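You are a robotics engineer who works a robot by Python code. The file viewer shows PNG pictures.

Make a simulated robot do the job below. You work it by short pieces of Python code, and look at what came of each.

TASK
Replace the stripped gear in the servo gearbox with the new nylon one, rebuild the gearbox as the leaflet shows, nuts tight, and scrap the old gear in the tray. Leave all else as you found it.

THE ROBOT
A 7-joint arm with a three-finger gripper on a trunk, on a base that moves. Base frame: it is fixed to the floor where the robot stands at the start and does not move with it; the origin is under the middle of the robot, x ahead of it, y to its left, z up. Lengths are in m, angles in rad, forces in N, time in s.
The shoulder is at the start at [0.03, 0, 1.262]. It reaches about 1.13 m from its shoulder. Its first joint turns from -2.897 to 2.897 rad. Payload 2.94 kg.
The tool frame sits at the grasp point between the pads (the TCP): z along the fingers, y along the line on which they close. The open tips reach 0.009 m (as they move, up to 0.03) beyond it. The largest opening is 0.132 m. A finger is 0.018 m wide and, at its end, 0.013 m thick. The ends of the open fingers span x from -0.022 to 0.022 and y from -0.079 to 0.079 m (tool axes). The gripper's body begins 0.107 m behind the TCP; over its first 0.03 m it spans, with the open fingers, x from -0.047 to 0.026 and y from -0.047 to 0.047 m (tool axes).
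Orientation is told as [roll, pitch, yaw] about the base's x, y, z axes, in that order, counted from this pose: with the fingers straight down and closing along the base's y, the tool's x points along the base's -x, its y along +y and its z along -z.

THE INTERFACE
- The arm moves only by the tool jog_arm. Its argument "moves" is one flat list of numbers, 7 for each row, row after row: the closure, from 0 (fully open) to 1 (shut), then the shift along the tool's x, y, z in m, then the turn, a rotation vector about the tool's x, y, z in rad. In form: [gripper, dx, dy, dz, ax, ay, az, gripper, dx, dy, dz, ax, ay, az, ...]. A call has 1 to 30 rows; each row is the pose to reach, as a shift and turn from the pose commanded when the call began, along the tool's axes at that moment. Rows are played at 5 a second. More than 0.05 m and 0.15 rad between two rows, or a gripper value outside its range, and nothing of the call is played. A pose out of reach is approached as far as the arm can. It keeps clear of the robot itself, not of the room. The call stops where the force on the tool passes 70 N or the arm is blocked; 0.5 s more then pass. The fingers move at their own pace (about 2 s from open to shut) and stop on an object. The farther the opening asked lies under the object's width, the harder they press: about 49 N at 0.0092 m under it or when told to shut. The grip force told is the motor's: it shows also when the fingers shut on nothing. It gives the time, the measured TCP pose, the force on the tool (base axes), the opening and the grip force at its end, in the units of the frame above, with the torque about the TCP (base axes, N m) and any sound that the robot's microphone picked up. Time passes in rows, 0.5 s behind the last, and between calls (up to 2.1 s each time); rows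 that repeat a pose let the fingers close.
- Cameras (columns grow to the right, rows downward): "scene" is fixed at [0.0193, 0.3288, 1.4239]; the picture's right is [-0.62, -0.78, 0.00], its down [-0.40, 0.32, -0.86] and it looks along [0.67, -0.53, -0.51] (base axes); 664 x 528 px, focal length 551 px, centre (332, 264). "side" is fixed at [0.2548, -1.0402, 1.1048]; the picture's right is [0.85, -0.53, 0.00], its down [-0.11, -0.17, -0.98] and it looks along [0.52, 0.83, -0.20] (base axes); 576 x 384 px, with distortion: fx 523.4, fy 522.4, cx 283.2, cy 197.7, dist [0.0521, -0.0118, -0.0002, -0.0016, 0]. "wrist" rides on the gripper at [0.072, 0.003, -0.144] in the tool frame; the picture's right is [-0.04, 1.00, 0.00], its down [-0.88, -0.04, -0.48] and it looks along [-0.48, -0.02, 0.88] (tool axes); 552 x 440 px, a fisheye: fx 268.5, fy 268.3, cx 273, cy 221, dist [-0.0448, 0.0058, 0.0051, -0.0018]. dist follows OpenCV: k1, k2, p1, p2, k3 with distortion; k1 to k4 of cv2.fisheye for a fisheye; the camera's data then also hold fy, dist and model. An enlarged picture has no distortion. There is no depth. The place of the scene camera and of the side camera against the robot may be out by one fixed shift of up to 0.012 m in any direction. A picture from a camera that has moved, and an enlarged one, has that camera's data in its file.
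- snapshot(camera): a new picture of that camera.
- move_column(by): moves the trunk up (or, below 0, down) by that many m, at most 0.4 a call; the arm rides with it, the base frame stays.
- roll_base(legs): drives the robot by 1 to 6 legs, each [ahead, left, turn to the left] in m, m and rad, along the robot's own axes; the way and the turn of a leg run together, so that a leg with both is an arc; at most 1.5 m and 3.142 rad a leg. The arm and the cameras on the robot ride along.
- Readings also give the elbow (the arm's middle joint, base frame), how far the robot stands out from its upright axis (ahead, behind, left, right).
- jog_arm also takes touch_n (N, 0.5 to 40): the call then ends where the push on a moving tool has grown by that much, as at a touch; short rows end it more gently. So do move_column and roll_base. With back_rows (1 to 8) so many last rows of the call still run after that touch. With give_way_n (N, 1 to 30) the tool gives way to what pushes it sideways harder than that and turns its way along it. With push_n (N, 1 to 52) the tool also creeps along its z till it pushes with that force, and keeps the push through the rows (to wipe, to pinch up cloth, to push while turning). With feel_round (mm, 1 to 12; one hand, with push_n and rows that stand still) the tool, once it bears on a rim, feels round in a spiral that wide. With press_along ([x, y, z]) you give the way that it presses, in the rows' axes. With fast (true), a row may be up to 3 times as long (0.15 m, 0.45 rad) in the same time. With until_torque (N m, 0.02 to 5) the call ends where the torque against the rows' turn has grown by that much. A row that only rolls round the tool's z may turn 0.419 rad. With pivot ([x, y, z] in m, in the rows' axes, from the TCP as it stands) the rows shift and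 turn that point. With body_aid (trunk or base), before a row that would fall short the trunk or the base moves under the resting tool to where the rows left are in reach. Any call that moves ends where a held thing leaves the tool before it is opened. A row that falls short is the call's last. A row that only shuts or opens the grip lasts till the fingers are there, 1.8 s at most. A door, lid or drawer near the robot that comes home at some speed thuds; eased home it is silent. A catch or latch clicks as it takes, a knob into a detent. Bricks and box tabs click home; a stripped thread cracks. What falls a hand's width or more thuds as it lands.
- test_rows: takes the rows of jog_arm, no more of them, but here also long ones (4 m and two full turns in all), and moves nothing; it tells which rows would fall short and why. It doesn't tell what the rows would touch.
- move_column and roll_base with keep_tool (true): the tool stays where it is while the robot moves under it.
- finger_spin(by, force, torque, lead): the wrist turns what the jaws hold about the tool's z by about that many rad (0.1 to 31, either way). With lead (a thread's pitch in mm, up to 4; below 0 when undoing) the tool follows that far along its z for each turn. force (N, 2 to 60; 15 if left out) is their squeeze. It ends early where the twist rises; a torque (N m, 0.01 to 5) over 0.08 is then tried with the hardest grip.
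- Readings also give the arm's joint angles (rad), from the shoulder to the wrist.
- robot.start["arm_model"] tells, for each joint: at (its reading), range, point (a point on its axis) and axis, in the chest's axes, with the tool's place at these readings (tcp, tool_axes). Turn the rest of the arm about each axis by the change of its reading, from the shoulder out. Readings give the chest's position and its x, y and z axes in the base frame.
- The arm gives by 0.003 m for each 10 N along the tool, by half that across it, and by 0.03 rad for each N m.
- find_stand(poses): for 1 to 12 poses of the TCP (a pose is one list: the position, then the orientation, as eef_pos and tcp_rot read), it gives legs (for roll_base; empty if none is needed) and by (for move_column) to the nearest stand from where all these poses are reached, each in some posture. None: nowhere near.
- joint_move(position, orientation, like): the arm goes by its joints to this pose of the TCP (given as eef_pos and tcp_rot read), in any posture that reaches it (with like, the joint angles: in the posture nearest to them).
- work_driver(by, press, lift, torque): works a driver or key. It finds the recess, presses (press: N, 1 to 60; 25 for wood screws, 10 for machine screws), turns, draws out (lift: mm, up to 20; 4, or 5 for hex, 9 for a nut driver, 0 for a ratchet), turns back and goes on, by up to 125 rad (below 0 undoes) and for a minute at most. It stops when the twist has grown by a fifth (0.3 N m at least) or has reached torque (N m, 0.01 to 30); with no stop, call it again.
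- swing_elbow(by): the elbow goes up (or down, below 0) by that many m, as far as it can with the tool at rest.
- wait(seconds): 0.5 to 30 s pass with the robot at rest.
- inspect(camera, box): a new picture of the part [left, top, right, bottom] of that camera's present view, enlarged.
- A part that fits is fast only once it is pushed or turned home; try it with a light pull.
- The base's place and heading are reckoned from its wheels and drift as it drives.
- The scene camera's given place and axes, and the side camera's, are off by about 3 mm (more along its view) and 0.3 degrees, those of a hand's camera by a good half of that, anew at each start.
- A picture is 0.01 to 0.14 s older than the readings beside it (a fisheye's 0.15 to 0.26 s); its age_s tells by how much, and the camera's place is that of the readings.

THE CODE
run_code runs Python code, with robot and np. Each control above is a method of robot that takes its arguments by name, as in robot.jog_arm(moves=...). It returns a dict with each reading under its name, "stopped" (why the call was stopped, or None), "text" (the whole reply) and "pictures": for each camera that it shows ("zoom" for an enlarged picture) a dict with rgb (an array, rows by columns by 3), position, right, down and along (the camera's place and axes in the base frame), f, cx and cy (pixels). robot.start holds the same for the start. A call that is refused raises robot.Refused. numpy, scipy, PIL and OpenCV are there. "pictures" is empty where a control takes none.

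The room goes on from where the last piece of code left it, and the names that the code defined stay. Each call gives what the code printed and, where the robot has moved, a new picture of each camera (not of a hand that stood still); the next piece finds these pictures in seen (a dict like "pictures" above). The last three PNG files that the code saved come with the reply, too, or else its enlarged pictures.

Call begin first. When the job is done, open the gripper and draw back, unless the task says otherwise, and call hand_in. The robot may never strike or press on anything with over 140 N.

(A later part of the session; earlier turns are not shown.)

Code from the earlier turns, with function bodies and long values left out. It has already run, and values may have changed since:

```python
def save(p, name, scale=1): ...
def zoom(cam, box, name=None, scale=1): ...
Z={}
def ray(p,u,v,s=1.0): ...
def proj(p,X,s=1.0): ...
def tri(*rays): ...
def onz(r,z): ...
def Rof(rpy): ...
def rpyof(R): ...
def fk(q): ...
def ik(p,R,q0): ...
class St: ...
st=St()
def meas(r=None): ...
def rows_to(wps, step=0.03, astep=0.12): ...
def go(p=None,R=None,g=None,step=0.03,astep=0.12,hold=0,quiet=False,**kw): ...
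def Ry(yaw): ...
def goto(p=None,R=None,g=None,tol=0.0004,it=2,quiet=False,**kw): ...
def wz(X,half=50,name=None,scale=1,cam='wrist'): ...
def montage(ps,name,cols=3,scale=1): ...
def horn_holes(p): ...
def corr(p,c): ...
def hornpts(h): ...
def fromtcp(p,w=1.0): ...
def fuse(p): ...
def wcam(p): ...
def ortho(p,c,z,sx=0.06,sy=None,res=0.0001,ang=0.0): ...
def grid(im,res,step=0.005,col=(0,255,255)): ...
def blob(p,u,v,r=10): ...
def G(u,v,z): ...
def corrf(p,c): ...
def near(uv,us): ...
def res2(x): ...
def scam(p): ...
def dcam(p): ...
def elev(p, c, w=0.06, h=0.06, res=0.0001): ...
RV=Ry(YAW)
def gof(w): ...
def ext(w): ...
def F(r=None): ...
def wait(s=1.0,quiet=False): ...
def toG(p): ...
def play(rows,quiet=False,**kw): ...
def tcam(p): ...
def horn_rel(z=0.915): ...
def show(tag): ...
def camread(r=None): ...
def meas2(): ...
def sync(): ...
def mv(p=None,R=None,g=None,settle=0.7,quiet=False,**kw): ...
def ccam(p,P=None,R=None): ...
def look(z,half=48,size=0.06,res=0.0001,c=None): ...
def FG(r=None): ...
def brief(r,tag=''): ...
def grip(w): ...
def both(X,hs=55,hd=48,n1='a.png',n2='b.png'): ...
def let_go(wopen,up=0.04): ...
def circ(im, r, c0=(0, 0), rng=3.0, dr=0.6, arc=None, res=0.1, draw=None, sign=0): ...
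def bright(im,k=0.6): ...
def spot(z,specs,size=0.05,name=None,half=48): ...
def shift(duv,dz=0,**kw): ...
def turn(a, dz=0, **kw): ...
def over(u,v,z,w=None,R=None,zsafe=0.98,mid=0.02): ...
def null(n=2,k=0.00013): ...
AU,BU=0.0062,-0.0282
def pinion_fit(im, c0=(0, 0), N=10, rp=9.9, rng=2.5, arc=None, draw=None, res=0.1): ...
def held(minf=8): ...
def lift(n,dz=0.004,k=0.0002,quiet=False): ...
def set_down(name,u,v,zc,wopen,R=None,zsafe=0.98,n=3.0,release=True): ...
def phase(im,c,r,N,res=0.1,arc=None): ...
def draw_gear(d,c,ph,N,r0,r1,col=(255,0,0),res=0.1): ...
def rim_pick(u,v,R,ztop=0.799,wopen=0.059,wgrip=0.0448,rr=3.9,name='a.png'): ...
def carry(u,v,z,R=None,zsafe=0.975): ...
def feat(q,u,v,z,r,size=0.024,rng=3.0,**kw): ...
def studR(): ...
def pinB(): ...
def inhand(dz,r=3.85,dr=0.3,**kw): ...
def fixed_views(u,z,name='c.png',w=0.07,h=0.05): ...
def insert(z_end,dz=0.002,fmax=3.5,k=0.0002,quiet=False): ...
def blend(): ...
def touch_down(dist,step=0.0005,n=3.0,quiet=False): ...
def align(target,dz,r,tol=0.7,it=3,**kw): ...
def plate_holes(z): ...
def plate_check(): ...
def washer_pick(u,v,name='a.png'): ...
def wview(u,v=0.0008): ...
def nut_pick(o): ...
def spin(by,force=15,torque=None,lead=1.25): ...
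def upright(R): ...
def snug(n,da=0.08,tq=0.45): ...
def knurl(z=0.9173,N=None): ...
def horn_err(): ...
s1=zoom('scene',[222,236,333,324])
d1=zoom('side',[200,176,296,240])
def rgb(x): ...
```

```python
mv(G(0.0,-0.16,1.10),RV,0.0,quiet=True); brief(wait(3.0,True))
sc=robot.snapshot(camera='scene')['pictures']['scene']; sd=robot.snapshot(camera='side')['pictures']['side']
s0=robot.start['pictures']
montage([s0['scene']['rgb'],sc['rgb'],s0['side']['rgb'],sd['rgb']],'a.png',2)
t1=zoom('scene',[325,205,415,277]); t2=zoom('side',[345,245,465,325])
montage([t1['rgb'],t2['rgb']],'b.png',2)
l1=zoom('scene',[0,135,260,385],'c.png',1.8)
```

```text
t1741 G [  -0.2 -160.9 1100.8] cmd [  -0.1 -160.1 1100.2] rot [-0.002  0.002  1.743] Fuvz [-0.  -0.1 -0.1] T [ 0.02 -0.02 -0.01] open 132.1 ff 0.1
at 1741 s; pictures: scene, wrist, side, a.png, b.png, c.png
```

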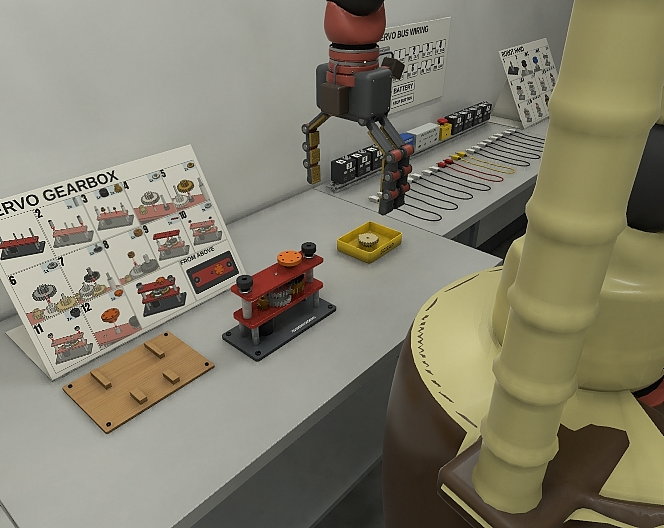

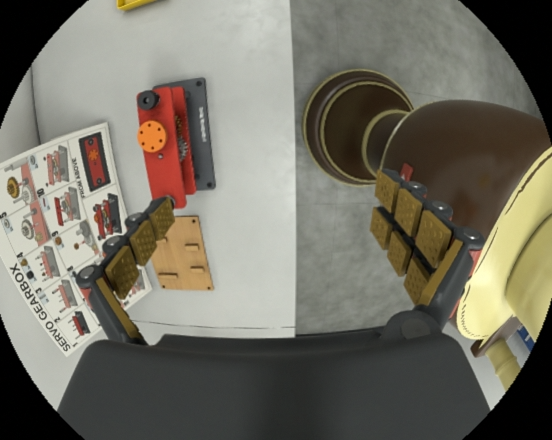

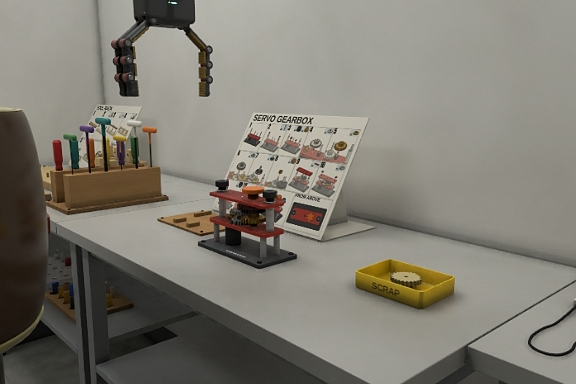

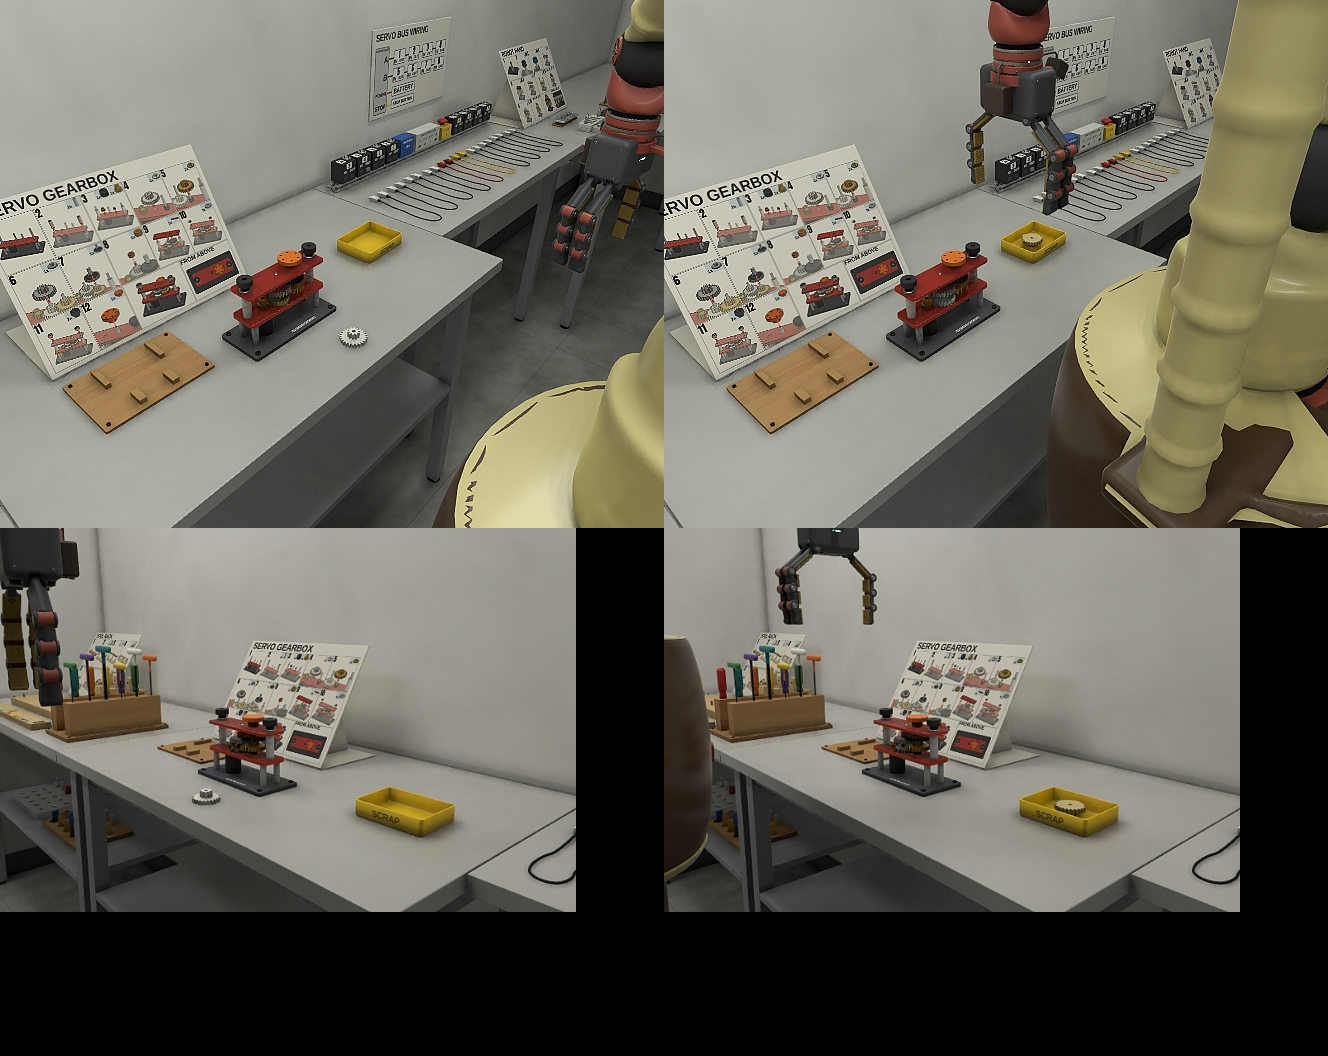

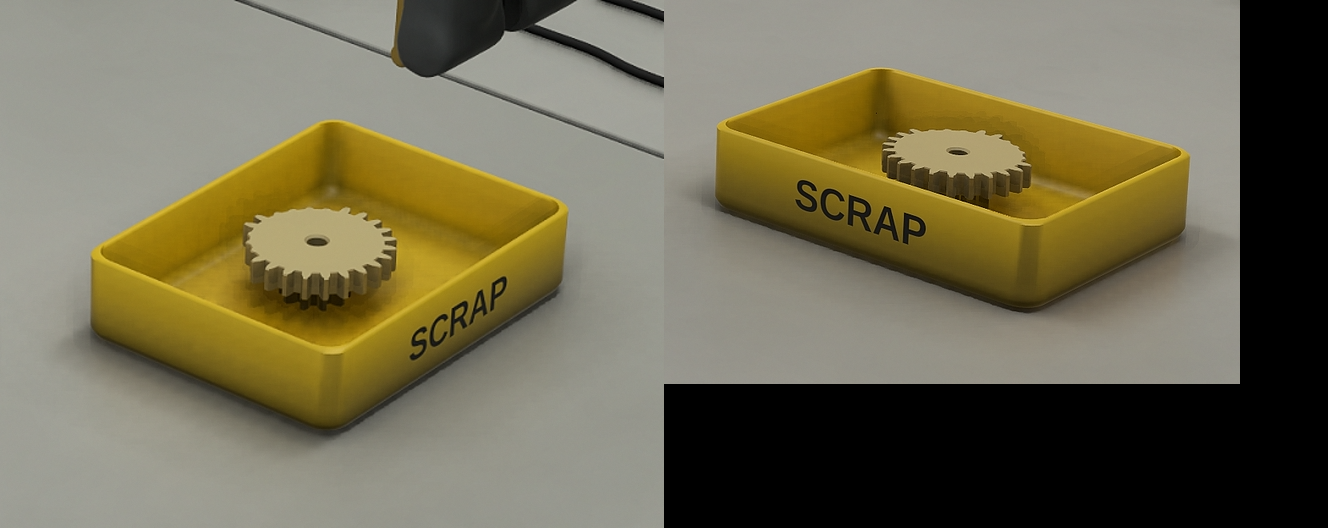

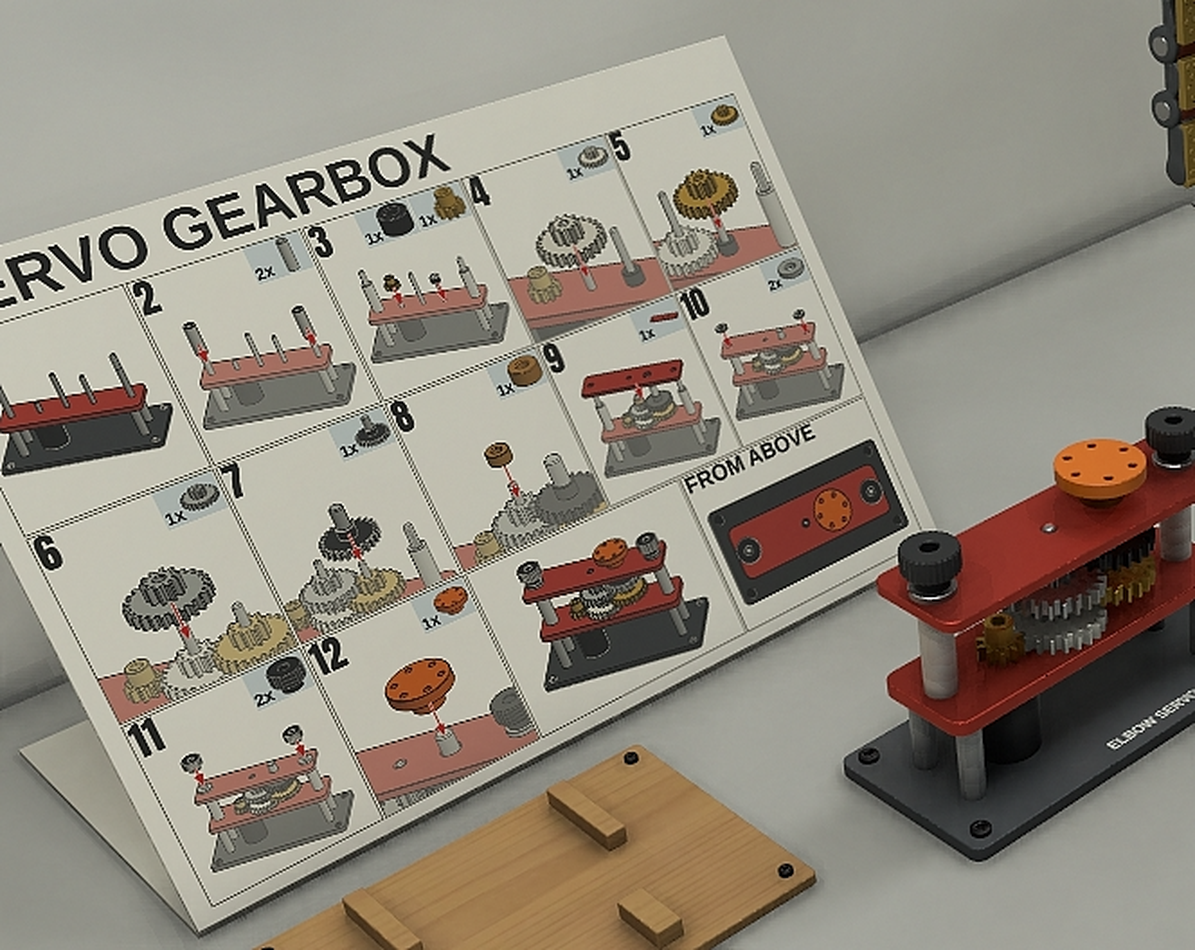

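Request:
hand_in()

```text
Handed in.
```

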